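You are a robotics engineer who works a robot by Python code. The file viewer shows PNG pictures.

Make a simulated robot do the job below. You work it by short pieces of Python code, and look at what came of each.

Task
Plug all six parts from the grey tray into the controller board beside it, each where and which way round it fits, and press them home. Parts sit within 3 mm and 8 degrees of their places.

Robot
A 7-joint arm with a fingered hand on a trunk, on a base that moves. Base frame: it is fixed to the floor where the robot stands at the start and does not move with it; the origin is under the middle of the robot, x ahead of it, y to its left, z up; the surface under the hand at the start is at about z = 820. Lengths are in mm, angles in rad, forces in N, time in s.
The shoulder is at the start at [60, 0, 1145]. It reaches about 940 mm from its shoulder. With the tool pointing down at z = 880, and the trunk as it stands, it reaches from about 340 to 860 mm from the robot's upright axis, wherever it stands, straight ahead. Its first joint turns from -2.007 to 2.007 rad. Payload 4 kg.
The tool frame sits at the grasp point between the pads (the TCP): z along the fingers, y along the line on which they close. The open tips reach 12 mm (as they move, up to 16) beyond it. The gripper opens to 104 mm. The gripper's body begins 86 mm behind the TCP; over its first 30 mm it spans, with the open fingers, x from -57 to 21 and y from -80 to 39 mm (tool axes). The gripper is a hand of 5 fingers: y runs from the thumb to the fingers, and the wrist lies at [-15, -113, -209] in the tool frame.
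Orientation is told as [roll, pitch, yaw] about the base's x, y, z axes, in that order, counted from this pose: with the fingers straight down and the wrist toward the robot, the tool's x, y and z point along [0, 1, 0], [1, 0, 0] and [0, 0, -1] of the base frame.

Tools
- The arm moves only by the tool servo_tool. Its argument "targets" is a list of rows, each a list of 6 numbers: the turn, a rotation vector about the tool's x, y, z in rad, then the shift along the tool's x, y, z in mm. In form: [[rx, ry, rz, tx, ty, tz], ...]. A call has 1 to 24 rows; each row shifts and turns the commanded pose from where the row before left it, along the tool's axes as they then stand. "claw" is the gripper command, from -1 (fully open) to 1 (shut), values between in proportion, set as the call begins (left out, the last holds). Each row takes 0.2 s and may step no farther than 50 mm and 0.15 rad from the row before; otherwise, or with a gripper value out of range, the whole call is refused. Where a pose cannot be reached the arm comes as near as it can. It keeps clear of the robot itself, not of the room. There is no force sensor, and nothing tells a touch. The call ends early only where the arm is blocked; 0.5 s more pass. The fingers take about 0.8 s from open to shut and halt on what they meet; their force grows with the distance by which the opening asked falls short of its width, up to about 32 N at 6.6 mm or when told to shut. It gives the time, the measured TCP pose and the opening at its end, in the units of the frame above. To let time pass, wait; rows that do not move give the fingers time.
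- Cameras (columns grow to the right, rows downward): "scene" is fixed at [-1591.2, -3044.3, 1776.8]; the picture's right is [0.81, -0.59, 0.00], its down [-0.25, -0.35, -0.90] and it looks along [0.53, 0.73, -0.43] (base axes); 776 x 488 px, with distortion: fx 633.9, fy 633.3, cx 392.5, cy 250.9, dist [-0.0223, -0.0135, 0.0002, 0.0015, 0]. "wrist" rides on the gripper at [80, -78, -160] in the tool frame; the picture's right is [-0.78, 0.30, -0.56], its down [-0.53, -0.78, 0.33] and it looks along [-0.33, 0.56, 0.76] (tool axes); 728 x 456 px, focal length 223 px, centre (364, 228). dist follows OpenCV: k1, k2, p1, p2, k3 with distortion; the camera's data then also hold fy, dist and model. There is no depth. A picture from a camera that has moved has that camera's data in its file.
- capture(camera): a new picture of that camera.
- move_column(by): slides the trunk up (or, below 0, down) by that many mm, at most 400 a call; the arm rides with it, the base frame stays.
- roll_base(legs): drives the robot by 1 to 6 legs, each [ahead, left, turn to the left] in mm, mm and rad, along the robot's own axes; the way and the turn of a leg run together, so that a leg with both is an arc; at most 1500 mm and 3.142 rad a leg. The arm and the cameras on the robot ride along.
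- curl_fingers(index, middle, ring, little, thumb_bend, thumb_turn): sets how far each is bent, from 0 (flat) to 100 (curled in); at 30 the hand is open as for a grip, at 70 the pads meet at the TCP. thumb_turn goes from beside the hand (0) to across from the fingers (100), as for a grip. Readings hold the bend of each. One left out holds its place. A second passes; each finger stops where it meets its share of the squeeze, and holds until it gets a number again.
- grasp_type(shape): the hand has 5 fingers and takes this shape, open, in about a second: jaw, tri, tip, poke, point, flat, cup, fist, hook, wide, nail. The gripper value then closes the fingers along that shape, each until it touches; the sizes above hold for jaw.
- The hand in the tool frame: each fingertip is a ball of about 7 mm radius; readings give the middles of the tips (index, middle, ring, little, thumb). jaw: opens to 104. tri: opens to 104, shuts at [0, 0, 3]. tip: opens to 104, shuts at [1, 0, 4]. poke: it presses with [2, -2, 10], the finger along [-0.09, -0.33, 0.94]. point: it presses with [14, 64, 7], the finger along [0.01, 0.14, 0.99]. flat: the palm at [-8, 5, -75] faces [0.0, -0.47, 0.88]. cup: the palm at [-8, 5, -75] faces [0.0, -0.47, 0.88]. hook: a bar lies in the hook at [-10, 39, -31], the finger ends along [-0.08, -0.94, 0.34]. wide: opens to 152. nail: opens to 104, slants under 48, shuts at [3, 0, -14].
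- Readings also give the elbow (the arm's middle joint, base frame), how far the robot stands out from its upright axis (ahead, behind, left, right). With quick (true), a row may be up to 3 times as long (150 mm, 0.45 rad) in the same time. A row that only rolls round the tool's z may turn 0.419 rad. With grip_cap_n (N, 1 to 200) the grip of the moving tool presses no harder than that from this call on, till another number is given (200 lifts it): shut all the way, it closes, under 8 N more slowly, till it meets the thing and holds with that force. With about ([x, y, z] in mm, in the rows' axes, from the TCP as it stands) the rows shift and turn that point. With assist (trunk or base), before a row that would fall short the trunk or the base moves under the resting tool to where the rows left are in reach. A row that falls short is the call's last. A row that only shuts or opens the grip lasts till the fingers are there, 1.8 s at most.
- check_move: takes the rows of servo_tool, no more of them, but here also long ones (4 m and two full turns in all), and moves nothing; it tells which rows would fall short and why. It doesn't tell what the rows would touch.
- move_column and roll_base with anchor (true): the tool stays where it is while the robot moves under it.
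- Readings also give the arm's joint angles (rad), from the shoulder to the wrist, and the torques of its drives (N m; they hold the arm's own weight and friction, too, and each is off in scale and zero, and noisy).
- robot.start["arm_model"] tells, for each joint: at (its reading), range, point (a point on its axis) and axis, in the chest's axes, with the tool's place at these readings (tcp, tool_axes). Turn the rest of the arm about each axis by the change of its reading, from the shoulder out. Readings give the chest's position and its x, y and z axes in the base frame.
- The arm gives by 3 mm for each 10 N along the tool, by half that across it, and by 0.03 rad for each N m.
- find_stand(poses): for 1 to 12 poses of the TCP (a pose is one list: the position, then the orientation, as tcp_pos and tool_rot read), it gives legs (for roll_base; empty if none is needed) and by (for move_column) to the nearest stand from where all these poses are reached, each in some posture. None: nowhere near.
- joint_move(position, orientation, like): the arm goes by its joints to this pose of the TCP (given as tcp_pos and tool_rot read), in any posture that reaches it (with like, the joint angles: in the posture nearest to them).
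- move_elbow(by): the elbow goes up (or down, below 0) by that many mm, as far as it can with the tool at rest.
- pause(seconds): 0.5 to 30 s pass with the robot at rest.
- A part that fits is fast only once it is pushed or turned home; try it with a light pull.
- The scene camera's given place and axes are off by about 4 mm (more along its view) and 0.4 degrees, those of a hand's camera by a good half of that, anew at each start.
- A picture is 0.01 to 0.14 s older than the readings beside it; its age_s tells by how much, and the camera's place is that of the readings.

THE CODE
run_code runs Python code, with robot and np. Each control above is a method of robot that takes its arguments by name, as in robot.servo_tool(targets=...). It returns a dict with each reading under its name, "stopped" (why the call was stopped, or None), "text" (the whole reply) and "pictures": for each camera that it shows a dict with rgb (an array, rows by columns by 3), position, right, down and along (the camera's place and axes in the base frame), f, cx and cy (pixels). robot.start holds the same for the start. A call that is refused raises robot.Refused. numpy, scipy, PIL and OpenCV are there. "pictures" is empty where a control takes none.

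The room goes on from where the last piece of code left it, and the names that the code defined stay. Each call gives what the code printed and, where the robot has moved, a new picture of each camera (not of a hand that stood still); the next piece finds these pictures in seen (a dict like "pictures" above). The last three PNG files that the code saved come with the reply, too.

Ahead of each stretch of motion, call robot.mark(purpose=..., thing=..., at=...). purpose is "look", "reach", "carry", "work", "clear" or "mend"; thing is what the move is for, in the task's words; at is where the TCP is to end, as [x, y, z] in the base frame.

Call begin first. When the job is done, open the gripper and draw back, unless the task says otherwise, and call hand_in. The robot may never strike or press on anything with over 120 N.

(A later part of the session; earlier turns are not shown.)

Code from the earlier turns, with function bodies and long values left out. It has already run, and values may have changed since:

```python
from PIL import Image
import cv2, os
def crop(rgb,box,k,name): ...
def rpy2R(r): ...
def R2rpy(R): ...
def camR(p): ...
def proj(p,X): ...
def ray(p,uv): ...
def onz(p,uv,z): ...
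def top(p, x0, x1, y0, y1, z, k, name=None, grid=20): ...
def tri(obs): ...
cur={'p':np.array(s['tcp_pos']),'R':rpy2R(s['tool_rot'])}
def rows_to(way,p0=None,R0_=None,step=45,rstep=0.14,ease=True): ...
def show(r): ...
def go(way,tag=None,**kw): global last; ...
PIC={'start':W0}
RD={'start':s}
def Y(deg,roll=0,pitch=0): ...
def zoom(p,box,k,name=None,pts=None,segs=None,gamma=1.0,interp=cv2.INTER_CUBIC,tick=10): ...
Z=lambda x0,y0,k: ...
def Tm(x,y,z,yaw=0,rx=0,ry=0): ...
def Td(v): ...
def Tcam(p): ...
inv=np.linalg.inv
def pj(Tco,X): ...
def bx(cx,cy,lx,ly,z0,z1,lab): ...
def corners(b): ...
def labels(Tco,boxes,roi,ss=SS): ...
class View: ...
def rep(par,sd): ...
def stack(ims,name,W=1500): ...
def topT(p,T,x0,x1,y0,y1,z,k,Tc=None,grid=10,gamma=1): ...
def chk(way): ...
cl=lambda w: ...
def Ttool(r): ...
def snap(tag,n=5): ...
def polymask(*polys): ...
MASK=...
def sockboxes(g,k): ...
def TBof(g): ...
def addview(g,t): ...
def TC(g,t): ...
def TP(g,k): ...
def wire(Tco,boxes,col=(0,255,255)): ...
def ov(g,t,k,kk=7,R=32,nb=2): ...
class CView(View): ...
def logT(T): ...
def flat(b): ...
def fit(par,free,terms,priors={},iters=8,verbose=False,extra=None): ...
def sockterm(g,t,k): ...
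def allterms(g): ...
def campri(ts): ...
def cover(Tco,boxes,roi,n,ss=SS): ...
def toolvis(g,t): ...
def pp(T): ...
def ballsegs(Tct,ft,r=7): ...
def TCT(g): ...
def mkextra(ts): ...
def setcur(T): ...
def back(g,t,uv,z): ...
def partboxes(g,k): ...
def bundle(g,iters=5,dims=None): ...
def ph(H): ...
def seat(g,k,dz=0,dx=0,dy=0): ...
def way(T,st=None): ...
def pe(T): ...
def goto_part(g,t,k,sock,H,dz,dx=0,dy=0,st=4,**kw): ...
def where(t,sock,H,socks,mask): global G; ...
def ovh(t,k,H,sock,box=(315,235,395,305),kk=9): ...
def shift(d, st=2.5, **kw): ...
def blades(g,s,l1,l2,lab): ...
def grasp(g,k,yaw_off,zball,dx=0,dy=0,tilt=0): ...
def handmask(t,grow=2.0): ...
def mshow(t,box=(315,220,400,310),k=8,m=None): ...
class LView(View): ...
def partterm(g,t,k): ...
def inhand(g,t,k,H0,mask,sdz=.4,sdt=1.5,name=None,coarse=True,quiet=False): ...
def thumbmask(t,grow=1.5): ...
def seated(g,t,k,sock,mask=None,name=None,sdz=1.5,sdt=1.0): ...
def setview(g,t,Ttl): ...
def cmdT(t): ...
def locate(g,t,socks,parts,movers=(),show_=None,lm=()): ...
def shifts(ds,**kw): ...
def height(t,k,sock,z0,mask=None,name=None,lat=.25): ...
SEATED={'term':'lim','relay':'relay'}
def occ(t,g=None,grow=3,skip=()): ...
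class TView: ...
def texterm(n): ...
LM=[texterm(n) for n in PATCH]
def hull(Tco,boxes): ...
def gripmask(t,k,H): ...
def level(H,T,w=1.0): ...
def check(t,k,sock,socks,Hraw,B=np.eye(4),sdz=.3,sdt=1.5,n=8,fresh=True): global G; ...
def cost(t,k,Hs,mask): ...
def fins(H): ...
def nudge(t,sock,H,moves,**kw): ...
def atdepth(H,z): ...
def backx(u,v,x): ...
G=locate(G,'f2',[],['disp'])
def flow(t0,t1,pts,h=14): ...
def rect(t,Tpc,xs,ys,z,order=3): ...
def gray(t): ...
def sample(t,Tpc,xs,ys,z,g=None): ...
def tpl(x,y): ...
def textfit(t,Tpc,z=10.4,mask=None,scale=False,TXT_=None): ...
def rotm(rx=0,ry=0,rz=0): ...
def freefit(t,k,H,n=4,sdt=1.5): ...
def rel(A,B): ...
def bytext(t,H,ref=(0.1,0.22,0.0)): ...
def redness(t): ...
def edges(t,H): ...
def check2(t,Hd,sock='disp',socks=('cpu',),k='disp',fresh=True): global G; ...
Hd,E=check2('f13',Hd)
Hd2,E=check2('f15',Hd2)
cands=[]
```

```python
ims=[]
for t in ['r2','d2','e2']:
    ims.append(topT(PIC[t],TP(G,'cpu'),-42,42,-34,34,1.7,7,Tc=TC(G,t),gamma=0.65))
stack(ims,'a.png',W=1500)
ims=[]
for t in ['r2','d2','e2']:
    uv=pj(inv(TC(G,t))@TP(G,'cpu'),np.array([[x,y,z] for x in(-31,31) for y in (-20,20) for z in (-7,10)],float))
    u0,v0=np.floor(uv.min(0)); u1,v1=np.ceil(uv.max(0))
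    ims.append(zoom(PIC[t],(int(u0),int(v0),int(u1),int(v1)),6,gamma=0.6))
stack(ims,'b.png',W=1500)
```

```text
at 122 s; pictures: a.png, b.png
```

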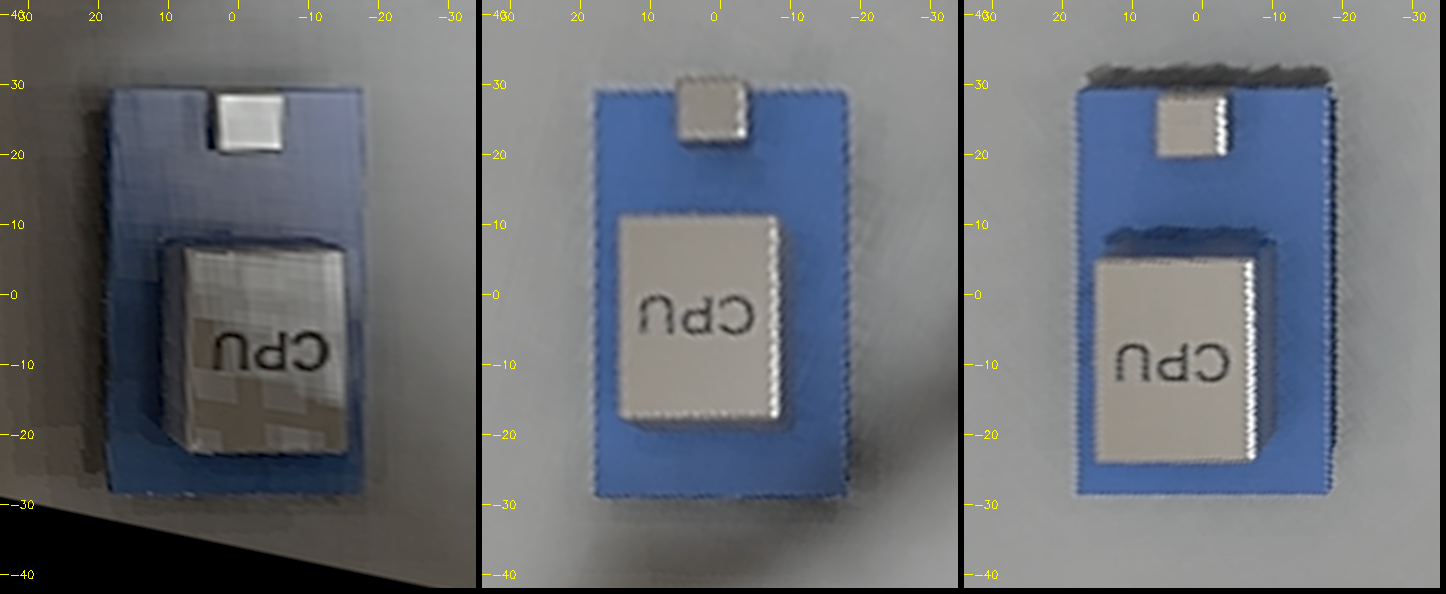

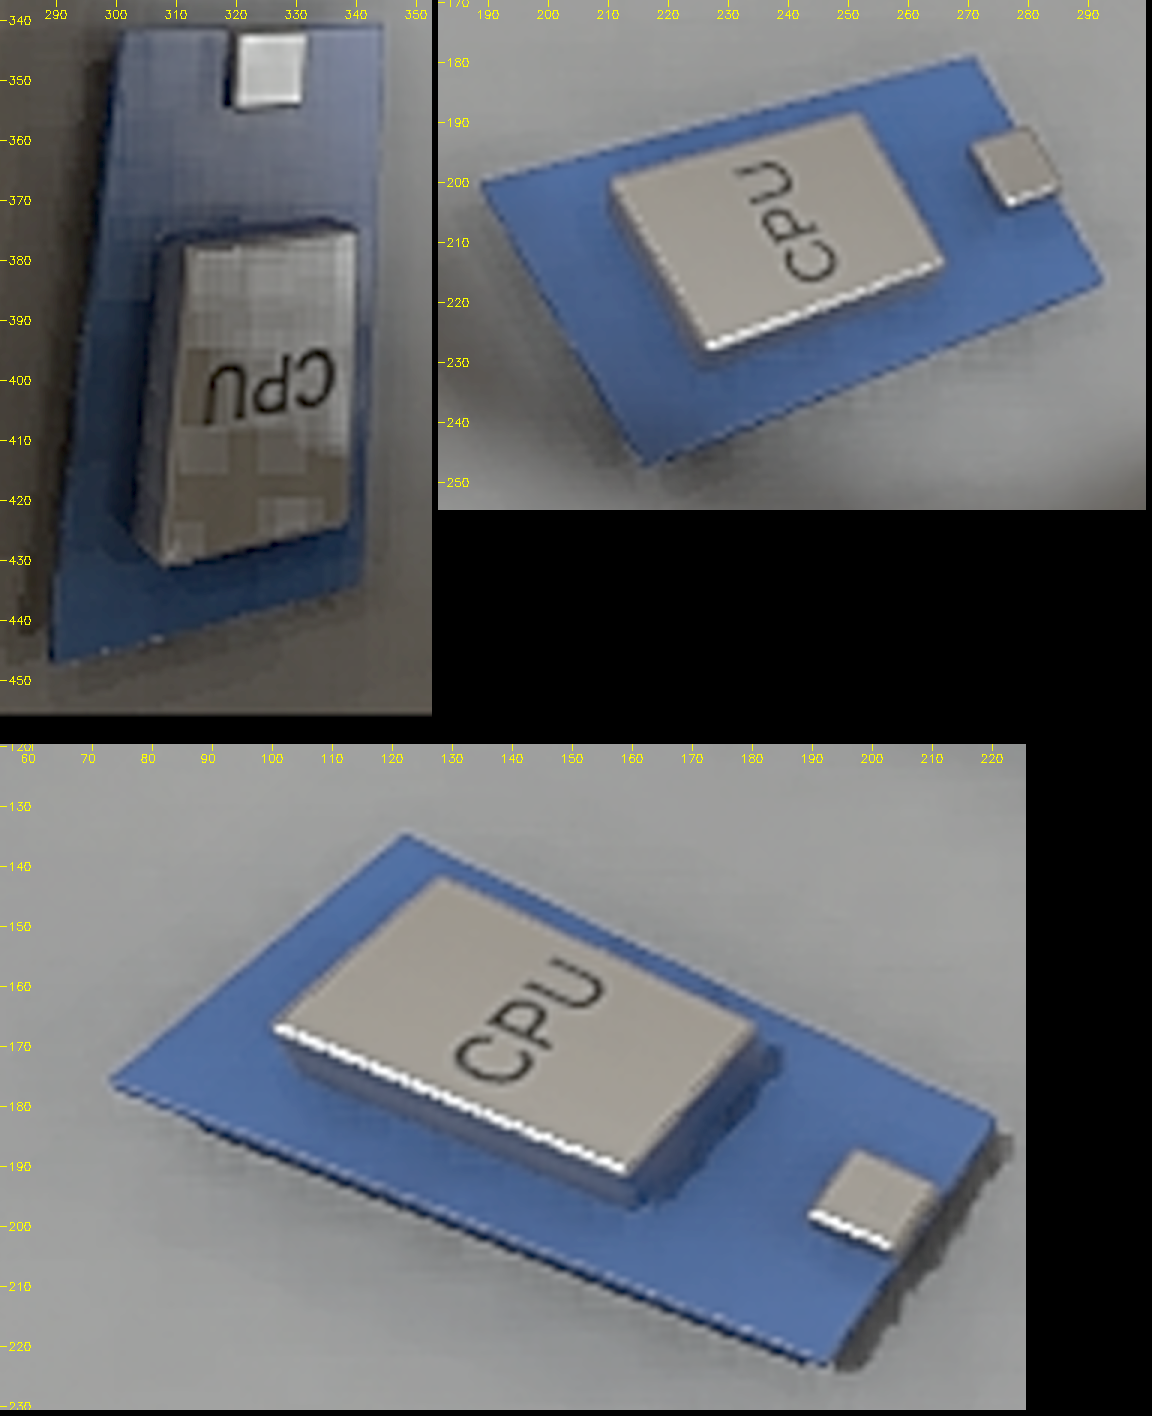

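```python
_pb_old=partboxes
def partboxes(g,k):
    B=_pb_old(g,k)
    if k!='cpu': return B
    out=[]
    for lo,hi,c in B[:4]:
        out.append((np.array([-hi[0],-hi[1],lo[2]]),np.array([-lo[0],-lo[1],hi[2]]),c))
    w=g['bw']/2; s=14.05; h=g['bh']
    out.append((np.array([-26,s-w,-h]),np.array([26,s+w,0.]),4))
    out.append((np.array([-19,-s-w,-h]),np.array([19,-s+w,0.]),4))
    return out
G['cpuA']+=180
print(G['cpuA'])
for t in ['e2','d2']:
    Hh=inv(toolvis(G,t))@TP(G,'cpu')
    Hb=inhand(G,t,'cpu',Hh,handmask(t),sdz=.05,sdt=.05,coarse=False,name='a.png' if t=='e2' else 'b.png')
Tg=grasp(G,'cpu',0,9.2,dx=5.78+2.3); print(np.round(inv(TP(G,'cpu'))@Tg,2))
Th=grasp(G,'cpu',0,9.2+19,dx=5.78+1.3)
p0=cur['p'].copy(); R0c=cur['R'].copy(); print(p0,Tg[:3,3])
Wc=[(p0+[0,0,14.4+24],R0c,14),(np.array([760,68,895.]),Y(12),32),(np.array([600,150,897.]),Y(84),36),(np.array([450,205,885.]),Y(143),32),(Th[:3,3],Th[:3,:3],18)]
print(len(rows_to(Wc,rstep=.148)[0]))
rl=rows_to([(w[0],w[1],400) for w in Wc]+[(Tg[:3,3],Tg[:3,:3],400)],step=400,rstep=.3,ease=False)[0]
print(robot.check_move(targets=[list(map(float,r)) for r in rl])['text'])
```

```text
155.5621504443548
hx 0.02±0.03, hy -0.02±0.03, hz -0.01±0.05, ha 0.03±0.05, hb 0.06±0.05, hc 0.16±0.06
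hx -0.02±0.03, hy 0.01±0.03, hz 0.01±0.05, ha 0.02±0.05, hb -0.00±0.05, hc -0.00±0.08
[[-0.    1.    0.    8.68]
 [ 1.   -0.    0.    0.4 ]
 [ 0.    0.   -1.   11.8 ]
 [ 0.    0.    0.    1.  ]]
[802.65  50.38 844.57] [416.17 215.48 842.4 ]
25
every row is in reach
fingertips at the last pose, as now bent (base frame): [[402.0, 212.0, 836.0], [409.0, 229.0, 836.0], [432.0, 235.0, 905.0], [438.0, 246.0, 911.0], [436.0, 207.0, 837.0]]
at 122 s; pictures: scene, wrist
```

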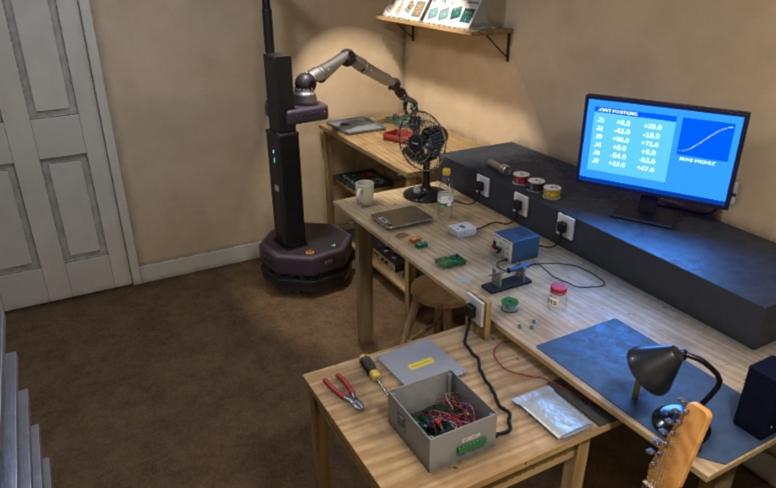

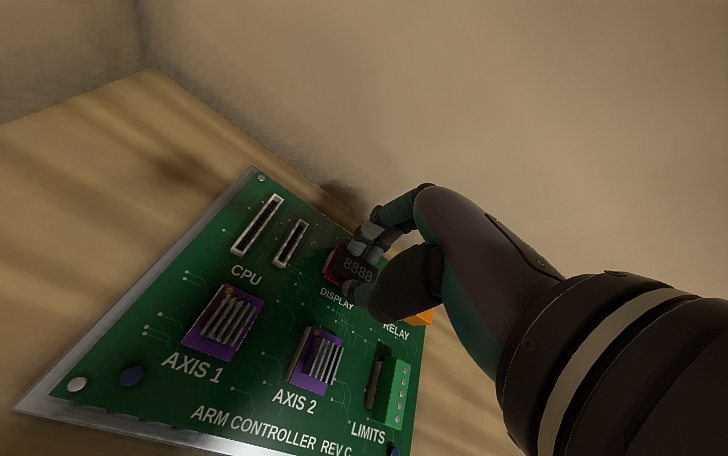

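```python
robot.mark(purpose='clear',thing='display',at=[803,50,883])
p0=cur['p'].copy(); R0c=cur['R'].copy()
go([(p0+[0.3,0.3,14.4],R0c,7.3)])
last=robot.servo_tool(targets=[[0,0,0,0,0,0]],claw=cl(31),grip_cap_n=8)
print(last['fingertips'],last['gripper_width'],last['tcp_pos'])
SEATED['disp']='disp'
snap('f16',8); addview(G,'f16')
MASK['f16']=handmask('f16')|occ('f16')
G=locate(G,'f16',['cpu'],[],lm=LM)
for z in (0,0.5,1.0):
    print(z,np.round(textfit('f16',inv(TC(G,'f16'))@seat(G,'disp',z),z=11.2,mask=thumbmask('f16'))[0]-[0.1,0.22,0],2))
p0=cur['p'].copy()
Wc=[(p0+[0,0,24],R0c,14),(np.array([760,68,895.]),Y(10),32),(np.array([600,150,897.]),Y(85),36),(np.array([450,205,885.]),Y(139),32),(Th[:3,3],Th[:3,:3],18)]
print(len(rows_to(Wc,rstep=.149)[0]))
```

```text
{'stopped': None, 'clock': 123.2, 'tcp_pos': [804.2, 49.2, 858.3], 'tool_rot': [-0.013, -0.027, -0.113], 'gripper_width': 14.3, 'fingertips': [[8.6, 14.2, 4.4], [-9.1, 16.1, 3.7], [-24.8, -3.7, -65.1], [-36.9, -4.7, -70.7], [-0.5, -19.1, 3.8]], 'bend': [65.0, 63.0, 100.0, 100.0, 62.0, 100.0], 'joint angles': [-0.278, 1.286, -0.463, 0.904, 0.539, 0.37, -0.049], 'elbow': [382.6, 93.3, 1242.4], 'chest position': [2.1, 0.9, 1144.6]}
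err [ 1.25 -1.48 -0.67] [-2.38 -8.38 -6.86]
[[7.7, 23.4, 4.0], [-9.4, 23.1, 4.7], [-24.7, -7.9, -57.0], [-35.7, -8.1, -63.4], [-0.1, -24.0, 2.7]] 30.6 [803.3, 48.8, 857.5]
starts [array([804.03,  49.6 , 856.65]), array([804.03,  49.6 , 856.65])] [6481. 6481.]
f16x 0.74±0.09, f16y -1.17±0.05, f16z 0.06±0.04, f16a 0.15±0.02, f16b -0.07±0.03, f16c 0.15±0.01
tool [804.03  49.6  856.65  -0.67  -0.97  -6.3 ] read [803.3   48.8  857.5   -0.63  -1.03  -6.53]
0 [ 0.43 -0.3   0.71]
0.5 [ 0.16 -0.04  0.71]
1.0 [-0.1   0.21  0.71]
23
at 125 s; pictures: scene, wrist
```

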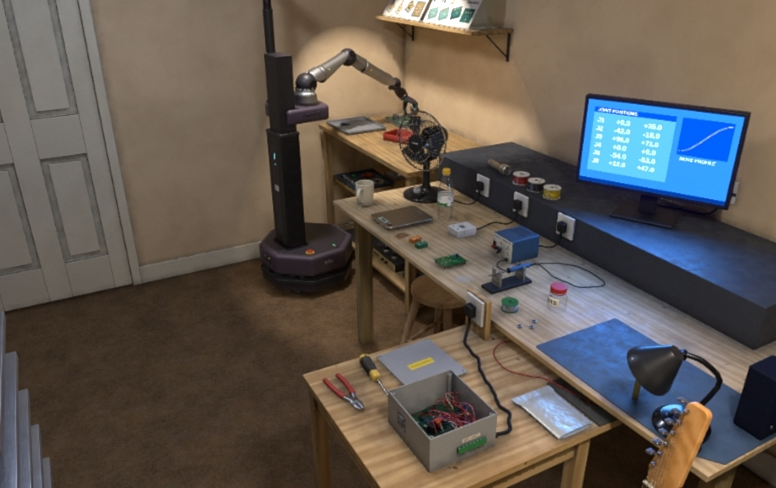

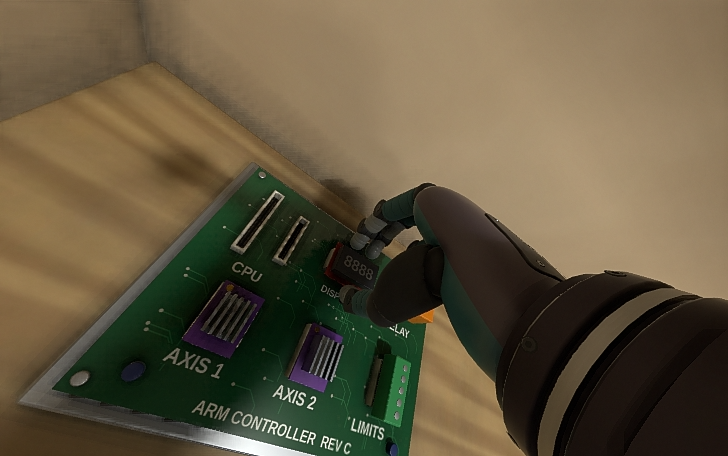

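```python
robot.mark(purpose='reach',thing='CPU module',at=[float(v) for v in Tg[:3,3]])
go(Wc,rstep=.149)
snap('g1',8); addview(G,'g1')
MASK['g1']=handmask('g1')
print(RD['g1']['fingertips'],RD['g1']['joint torques'])
G=locate(G,'g1',[],['cpu'],show_='a.png')
print('tool in CPU frame',np.round(inv(TP(G,'cpu'))@toolvis(G,'g1'),2))
Image.fromarray(zoom(PIC['g1'],(300,225,400,325),8,gamma=0.7)).save('b.png')
```

```text
{'stopped': None, 'clock': 130.1, 'tcp_pos': [418.7, 215.5, 859.3], 'tool_rot': [0.001, 0.002, 2.71], 'gripper_width': 30.1, 'fingertips': [[7.7, 23.4, 4.0], [-9.4, 23.1, 4.7], [-25.2, -7.3, -54.2], [-36.4, -7.4, -62.4], [-0.1, -24.0, 2.7]], 'bend': [58.0, 58.0, 95.0, 96.0, 59.0, 100.0], 'joint angles': [0.073, 1.091, 0.658, 1.527, -0.12, 1.107, -2.218], 'elbow': [369.0, -21.8, 1311.8], 'chest position': [2.1, 1.4, 1146.9]}
err [ 1.62  0.44 -2.1 ] [-1.74 -1.4  -5.07]
[[7.7, 23.4, 4.0], [-9.4, 23.1, 4.7], [-25.2, -7.3, -54.2], [-36.4, -7.4, -62.4], [-0.1, -24.0, 2.7]] [-0.34, -25.13, 4.39, -2.8, 0.56, 0.4, 0.04]
starts [array([418.18, 214.86, 858.88]), array([418.16, 214.88, 858.86])] [1156. 1155.]
g1x -0.00±0.30, g1y 0.04±0.31, g1z 0.18±0.39, g1a -0.02±0.08, g1b 0.13±0.08, g1c 0.06±0.08
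tool [418.16 214.88 858.86   0.02   0.15 155.17] read [418.7  215.5  859.3    0.06   0.11 155.27]
tool in CPU frame [[ 0.01  1.   -0.    6.63]
 [ 1.   -0.01  0.    0.12]
 [ 0.   -0.   -1.   28.26]
 [ 0.    0.    0.    1.  ]]
at 130 s; pictures: scene, wrist, a.png, b.png
```

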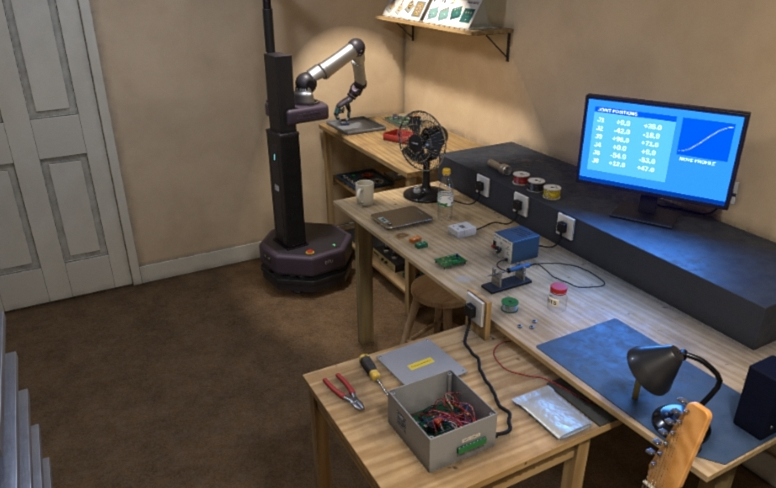

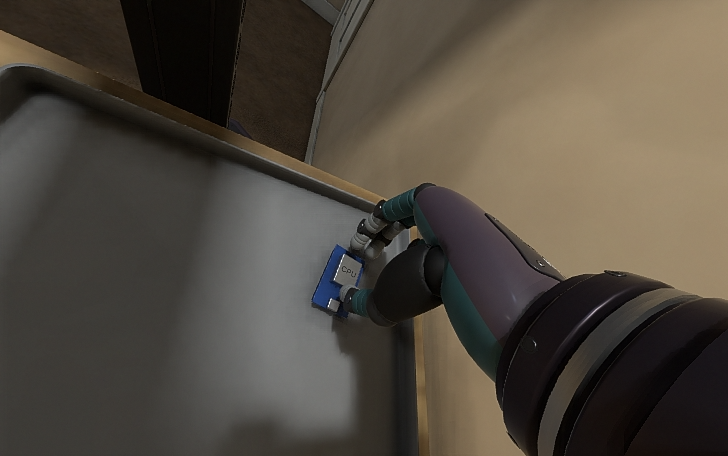

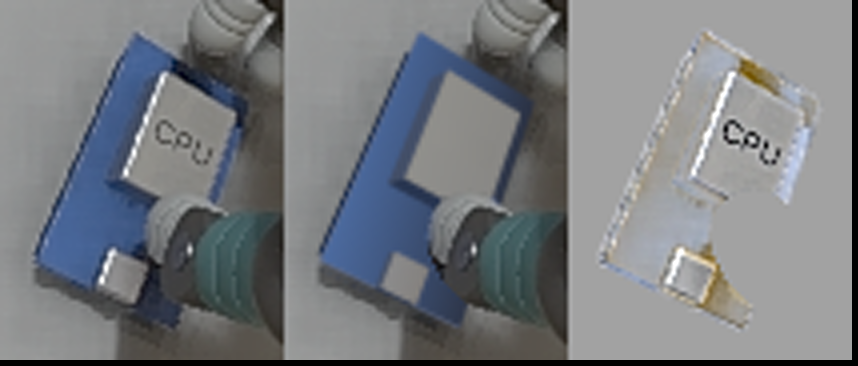

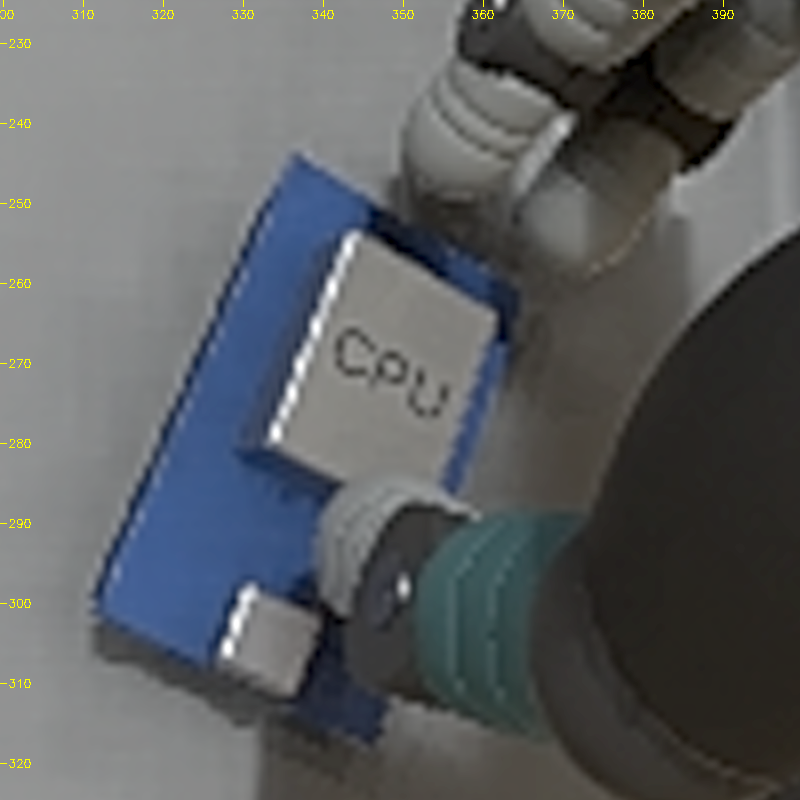

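```python
Rd=TP(G,'cpu')[:3,:3]
p0=cur['p'].copy(); R0c=Y(155.56+0.4)
go([(p0+Rd@[1.8,0.4,-12.4],R0c,6.3),(p0+Rd@[2.5,0.4,-15.7],R0c,1.7)])
snap('g2',8); addview(G,'g2')
MASK['g2']=handmask('g2')
print(RD['g2']['fingertips'],RD['g2']['joint torques'])
G=locate(G,'g2',[],['cpu'],show_='a.png')
print('tool in CPU frame',np.round(inv(TP(G,'cpu'))@toolvis(G,'g2'),2))
Image.fromarray(zoom(PIC['g2'],(300,225,400,325),8,gamma=0.7)).save('b.png')
```

```text
{'stopped': None, 'clock': 131.4, 'tcp_pos': [418.8, 215.4, 845.2], 'tool_rot': [0.001, 0.005, 2.714], 'gripper_width': 30.5, 'fingertips': [[7.7, 23.4, 4.0], [-9.4, 23.1, 4.7], [-25.2, -7.3, -54.2], [-36.4, -7.4, -62.4], [-0.6, -22.9, 2.8]], 'bend': [58.0, 58.0, 95.0, 96.0, 58.0, 100.0], 'joint angles': [0.065, 1.117, 0.648, 1.52, -0.134, 1.087, -2.227], 'elbow': [376.6, -19.1, 1299.4], 'chest position': [1.7, 1.2, 1147.0]}
err [ 4.16 -0.33 -0.5 ] [-2.97 -4.15 -8.02]
[[7.7, 23.4, 4.0], [-9.4, 23.1, 4.7], [-25.2, -7.3, -54.2], [-36.4, -7.4, -62.4], [-0.6, -22.9, 2.8]] [-0.51, -22.94, 3.32, -2.1, 0.15, -0.05, 0.0]
starts [array([416.56, 215.12, 845.  ]), array([416.54, 215.14, 844.98])] [937. 935.]
g2x -1.29±0.28, g2y 0.27±0.29, g2z -1.18±0.34, g2a -0.06±0.08, g2b 0.08±0.08, g2c -0.06±0.07
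tool [416.54 215.14 844.98   0.07   0.25 155.51] read [418.8  215.4  845.2    0.06   0.29 155.5 ]
tool in CPU frame [[ 0.    1.   -0.    8.2 ]
 [ 1.   -0.    0.    0.55]
 [ 0.   -0.   -1.   14.39]
 [ 0.    0.    0.    1.  ]]
at 131 s; pictures: scene, wrist, a.png, b.png
```

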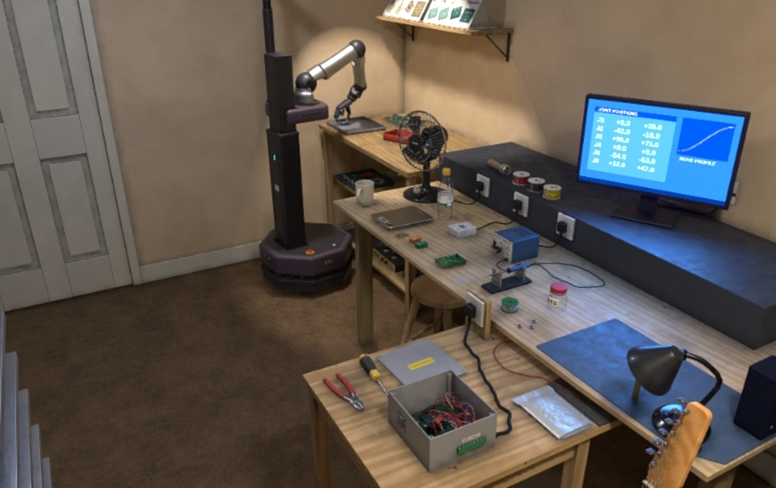

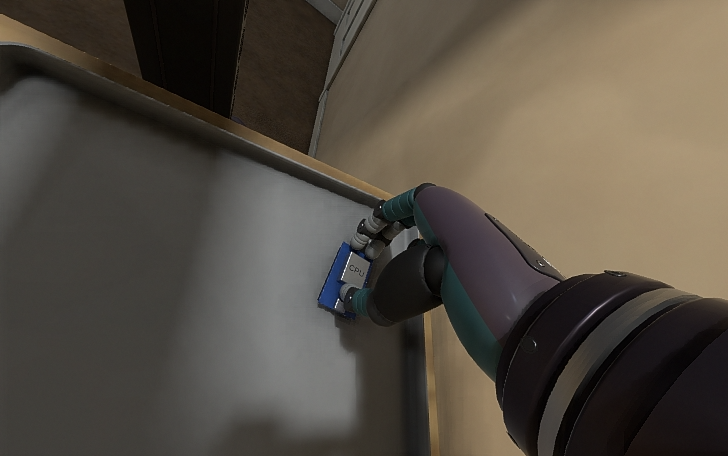

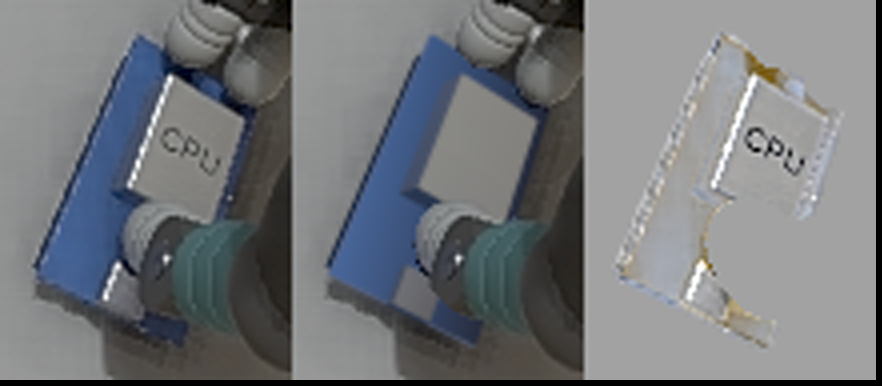

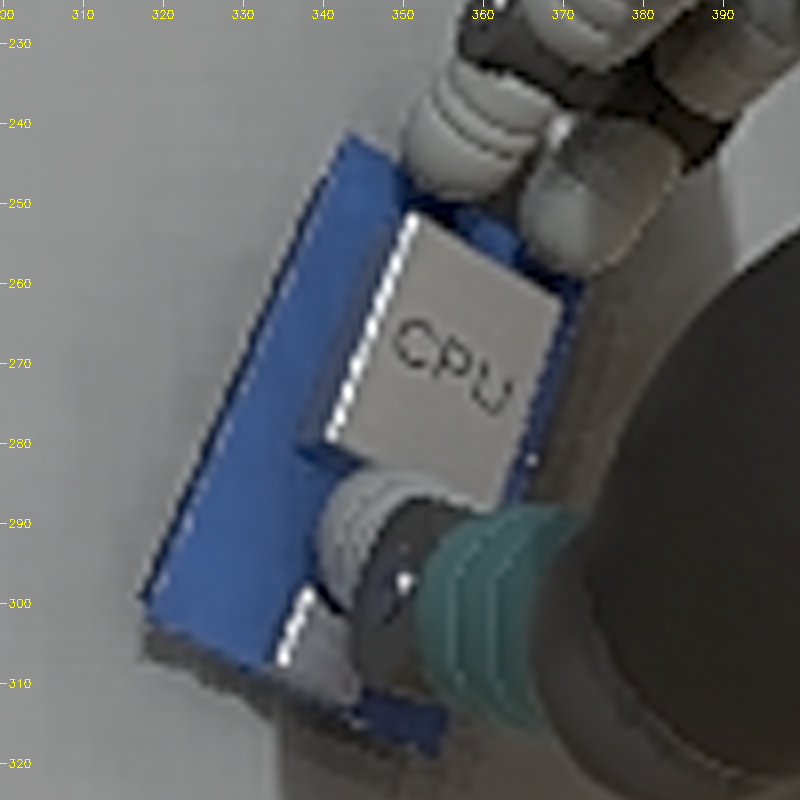

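```python
def ballsegs(c,r=7):
    q=(TCT(G)@np.r_[c,1])[:3]; n=q/np.linalg.norm(q); e1=np.cross(n,[0,0,1.]); e1/=np.linalg.norm(e1); e2=np.cross(n,e1)
    th=np.linspace(0,2*np.pi,33); P_=q+r*(np.cos(th)[:,None]*e1+np.sin(th)[:,None]*e2)
    return pj(np.eye(4),P_)
def ov(t,Hh,k,box,kz=12,balls=True,gamma=.7):
    a=zoom(PIC[t],box,kz,gamma=gamma); b=a.copy()
    def px(uv): return tuple(int(round(16*v)) for v in ((uv[0]-box[0]+.5)*kz-.5,(uv[1]-box[1]+.5)*kz-.5))
    if balls:
        for i in (0,1,4):
            c=ballsegs(RD[t]['fingertips'][i])
            for j in range(32): cv2.line(b,px(c[j]),px(c[j+1]),(255,0,0),1,cv2.LINE_AA,4)
    for lo,hi,_ in partboxes(G,k):
        C=np.array([[x,y,z] for x in(lo[0],hi[0]) for y in (lo[1],hi[1]) for z in (lo[2],hi[2])]); uv=pj(TCT(G)@Hh,C)
        for i in range(8):
            for j in (1,2,4):
                if not i&j: cv2.line(b,px(uv[i]),px(uv[i|j]),(255,255,0),1,cv2.LINE_AA,4)
    return a,b
Hh=inv(toolvis(G,'g2'))@TP(G,'cpu')
a,b=ov('g2',Hh,'cpu',(325,235,385,320),11)
stack([a,b],'a.png')
print(np.round(flow('g1','g2',[(60,95),(395,200),(415,235),(230,150)],h=18),2))
for i in (0,1,4): print(np.round((inv(Hh)@np.r_[RD['g2']['fingertips'][i],1])[:3],2))
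```

```text
[[ -7.01 -17.37]
 [ -0.04  -0.08]
 [  0.06   0.03]
 [  3.78  -9.21]]
[31.59  8.23 10.29]
[31.27 -8.87  9.57]
[-14.71  -0.03  11.69]
at 131 s; pictures: a.png
```

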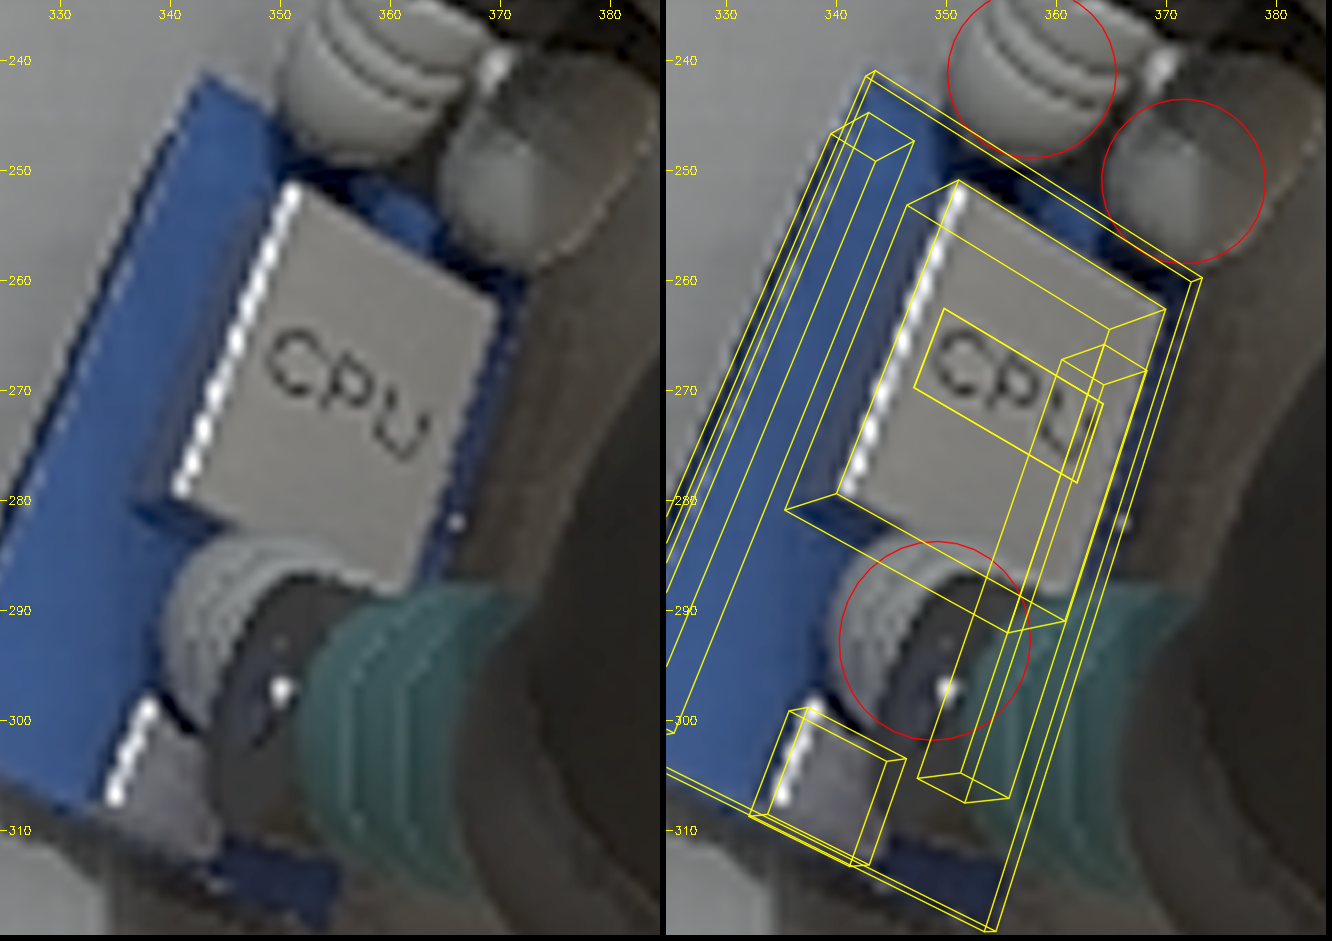

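```python
p0=cur['p'].copy(); R0c=cur['R'].copy()
go([(p0+Rd@[-1.6,0,0.2],R0c,3),(p0+Rd@[-1.4,0,-1.4],R0c,3)])
snap('g3',8); addview(G,'g3')
MASK['g3']=handmask('g3')
print(RD['g3']['fingertips'],RD['g3']['joint torques'],cur['p'])
G=locate(G,'g3',[],['cpu'])
Hh=inv(toolvis(G,'g3'))@TP(G,'cpu')
print('tool in CPU frame',np.round(inv(Hh),2))
a,b=ov('g3',Hh,'cpu',(325,235,385,320),11)
stack([a,b],'a.png')
```

```text
{'stopped': None, 'clock': 132.4, 'tcp_pos': [419.3, 214.5, 844.4], 'tool_rot': [0.001, 0.007, 2.714], 'gripper_width': 31.7, 'fingertips': [[7.7, 23.4, 4.0], [-8.4, 22.9, 3.4], [-25.2, -7.3, -54.2], [-36.4, -7.4, -62.4], [0.4, -22.0, 3.0]], 'bend': [58.0, 58.0, 95.0, 96.0, 58.0, 100.0], 'joint angles': [0.065, 1.119, 0.648, 1.52, -0.136, 1.087, -2.227], 'elbow': [375.6, -23.3, 1297.5], 'chest position': [2.3, 1.2, 1145.2]}
err [ 3.39 -0.65  0.1 ] [-3.79 -5.97 -8.02]
[[7.7, 23.4, 4.0], [-8.4, 22.9, 3.4], [-25.2, -7.3, -54.2], [-36.4, -7.4, -62.4], [0.4, -22.0, 3.0]] [-0.13, -22.35, 2.61, -1.7, -0.25, -0.33, -0.04] [415.91 215.15 844.3 ]
starts [array([416.7 , 215.08, 844.27]), array([416.64, 215.17, 844.16])] [913. 912.]
g3x -1.85±0.28, g3y -0.14±0.29, g3z -0.05±0.33, g3a -0.10±0.08, g3b 0.16±0.08, g3c -0.11±0.07
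tool [416.64 215.17 844.16   0.     0.36 155.51] read [419.3  214.5  844.4    0.06   0.4  155.5 ]
tool in CPU frame [[ 0.    1.   -0.01  8.12]
 [ 1.   -0.    0.    0.48]
 [ 0.   -0.01 -1.   13.56]
 [ 0.    0.    0.    1.  ]]
at 132 s; pictures: scene, wrist, a.png
```

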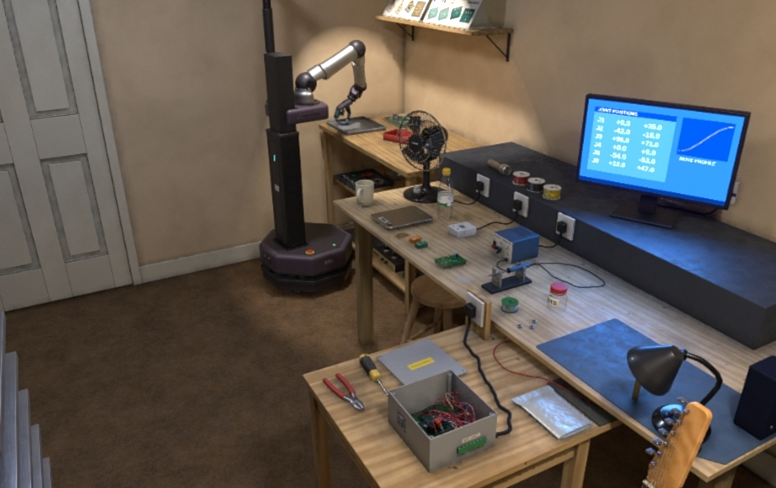

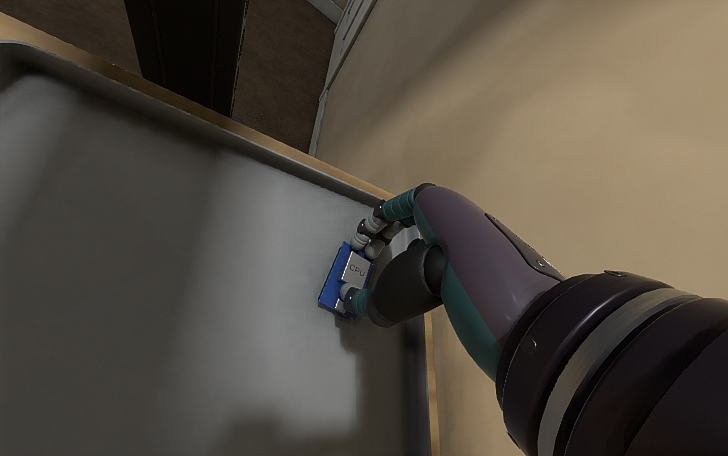

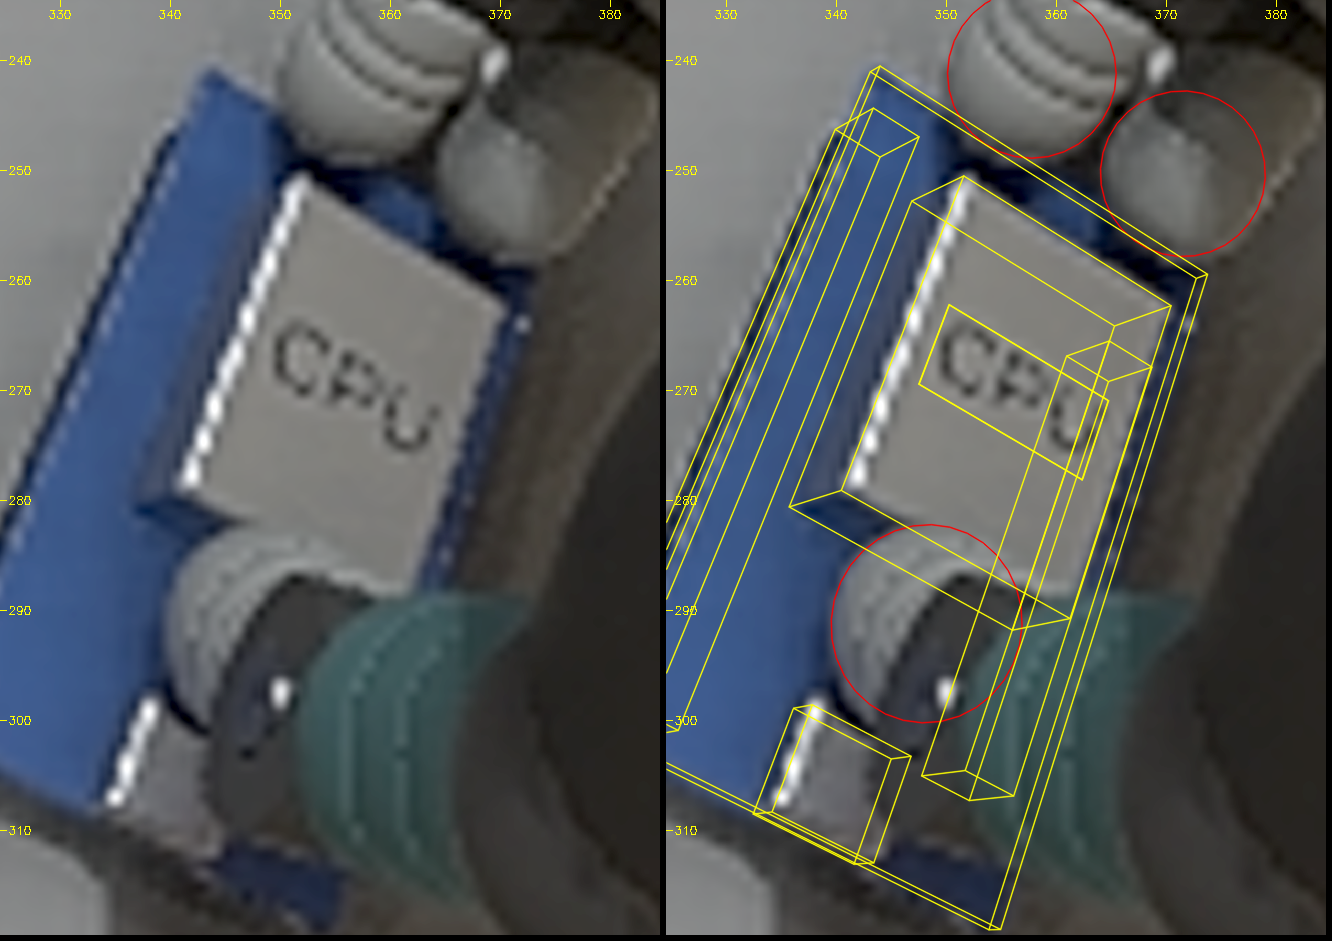

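```python
for t in ['g1','g2','g3']:
    Hh=inv(toolvis(G,t))@TP(G,'cpu'); z0=Hh[2,3]
    m=gripmask(t,'cpu',Hh)
    for i in range(3): Hh=inhand(G,t,'cpu',Hh,m,sdz=4.0,sdt=.15,coarse=False,quiet=(i<2),name='a.png')
    print(t,'was',round(z0,2),'free',np.round(Hh[:3,3],2),'tips in CPU',[np.round((inv(Hh)@np.r_[RD[t]['fingertips'][i],1])[:3],1) for i in (0,1,4)])
for t in ['r1','r2','d1','d2','e1','e2','e3']:
    Hh=inv(toolvis(G,t))@TP(G,'cpu'); z0=Hh[2,3]
    for i in range(2): Hh=inhand(G,t,'cpu',Hh,handmask(t),sdz=4.0,sdt=.15,coarse=False,quiet=True)
    print(t,'was',round(z0,2),'free',round(Hh[2,3],2))
```

```text
hx -0.02±0.18, hy 0.02±0.18, hz 0.04±0.44, ha -0.03±0.14, hb 0.06±0.14, hc -0.02±0.16
g1 was 28.27 free [-0.12 -6.61 28.12] tips in CPU [array([30. ,  7.6, 24.2]), array([29.6, -9.5, 23.4]), array([-17.4,   0.1,  25.4])]
hx -0.02±0.15, hy 0.01±0.15, hz 0.02±0.34, ha -0.05±0.14, hb 0.03±0.14, hc -0.01±0.13
g2 was 14.42 free [-0.37 -8.37 13.92] tips in CPU [array([31.8,  7.9,  9.9]), array([31.5, -9.2,  9.1]), array([-14.5,  -0.2,  11.2])]
hx -0.04±0.15, hy 0.05±0.14, hz 0.08±0.33, ha -0.05±0.14, hb 0.03±0.14, hc -0.05±0.13
g3 was 13.61 free [-0.31 -8.27 13.17] tips in CPU [array([31.7,  7.9,  9. ]), array([31.2, -8.2,  9.6]), array([-13.7,   0.7,  10.2])]
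r1 was 42.83 free 44.5
r2 was 17.94 free 19.2
d1 was 33.6 free 33.49
d2 was 12.22 free 11.89
e1 was 32.07 free 32.47
e2 was 13.7 free 13.51
e3 was 14.17 free 14.05
at 132 s; pictures: a.png
```

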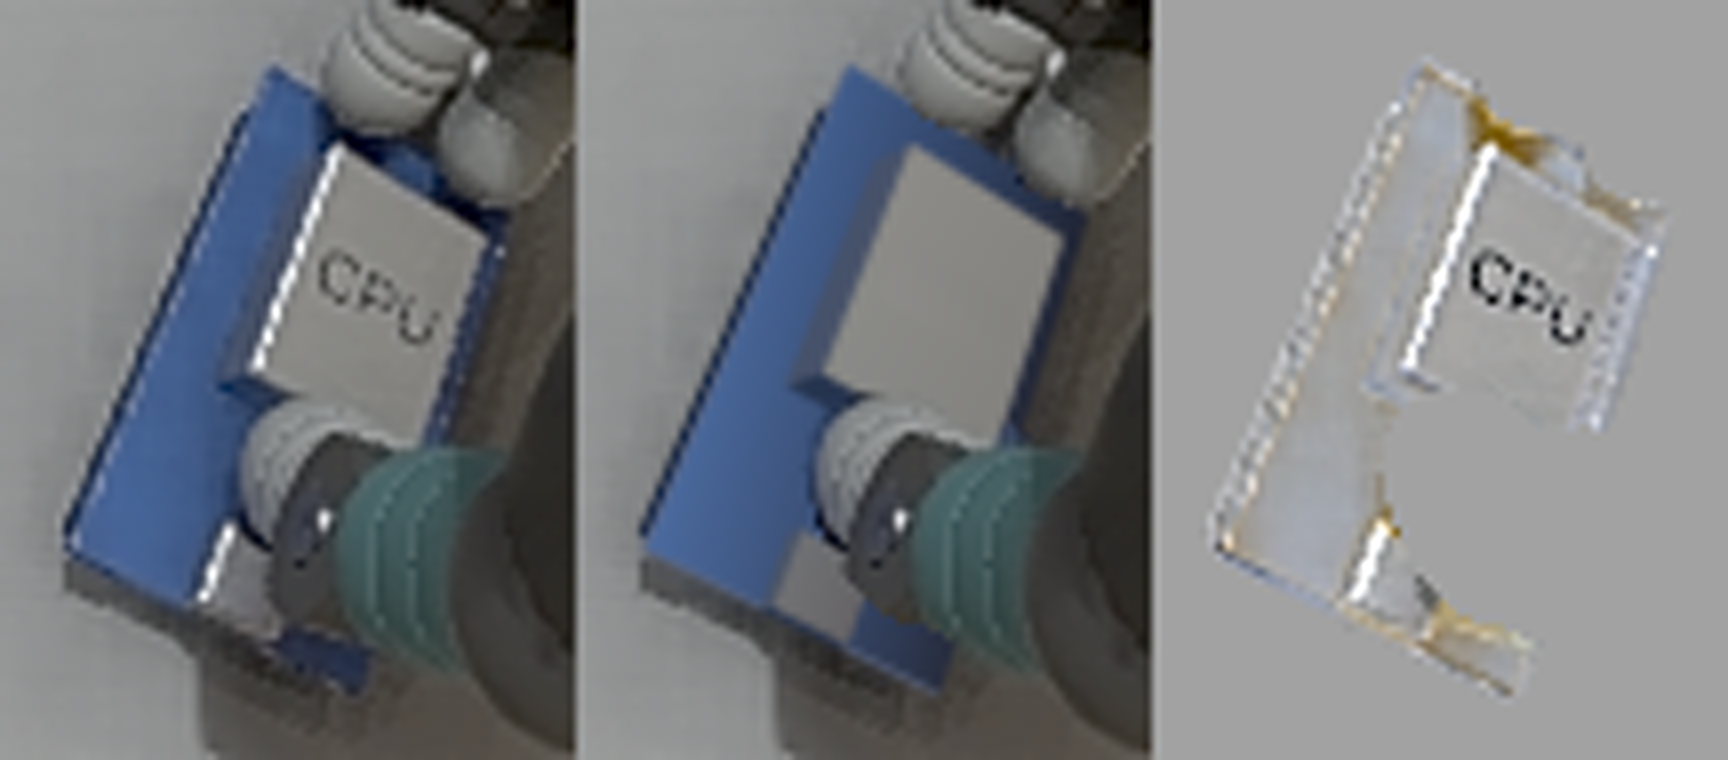

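```python
last=robot.servo_tool(targets=[[0,0,0,0,0,0]]*3,claw=1,grip_cap_n=8)
print(last['clock'],last['fingertips'],last['gripper_width'],last['tcp_pos'],last['joint torques'])
snap('g4',8); addview(G,'g4')
t='g4'; Hc=inv(toolvis(G,'g3'))@TP(G,'cpu')
Hc=inhand(G,t,'cpu',Hc,gripmask(t,'cpu',Hc),sdz=1.0,sdt=.5)
for i in range(2): Hc=inhand(G,t,'cpu',Hc,gripmask(t,'cpu',Hc),sdz=4.0,sdt=.3,coarse=False,name='b.png')
print(np.round(Hc,2),[np.round((inv(Hc)@np.r_[RD[t]['fingertips'][i],1])[:3],1) for i in (0,1,4)])
a,b=ov(t,Hc,'cpu',(315,232,385,322),10)
stack([a,b],'a.png')
print(np.round(flow('g3','g4',[(20,55),(310,165),(230,125),(428,440)],h=16),2))
```

```text
133.7 [[9.8, 19.2, 4.1], [-8.3, 15.7, 3.7], [-24.6, -7.5, -57.4], [-35.6, -7.4, -64.3], [0.4, -22.4, 2.8]] 25.1 [418.4, 215.6, 845.4] [-0.33, -21.47, 2.73, -2.49, -0.11, -0.34, -0.07]
hx -1.64±0.15, hy 0.07±0.14, hz 0.21±0.33, ha -0.32±0.34, hb 0.31±0.36, hc 0.47±0.16
hx -0.06±0.14, hy 0.05±0.14, hz 0.12±0.35, ha -0.10±0.25, hb 0.12±0.26, hc -0.03±0.14
hx -0.02±0.14, hy 0.02±0.15, hz 0.05±0.35, ha -0.09±0.25, hb 0.09±0.26, hc -0.03±0.14
[[ 0.01  1.    0.01 -0.35]
 [ 1.   -0.01  0.   -9.76]
 [ 0.    0.01 -1.   13.24]
 [ 0.    0.    0.    1.  ]] [array([29. ,  9.8,  9.3]), array([25.4, -8.2,  9.5]), array([-12.7,   0.8,  10.4])]
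[[ 0.13 -0.12]
 [-0.54 -0.23]
 [-0.49 -0.23]
 [ 0.1   0.03]]
at 134 s; pictures: scene, wrist, b.png, a.png
```

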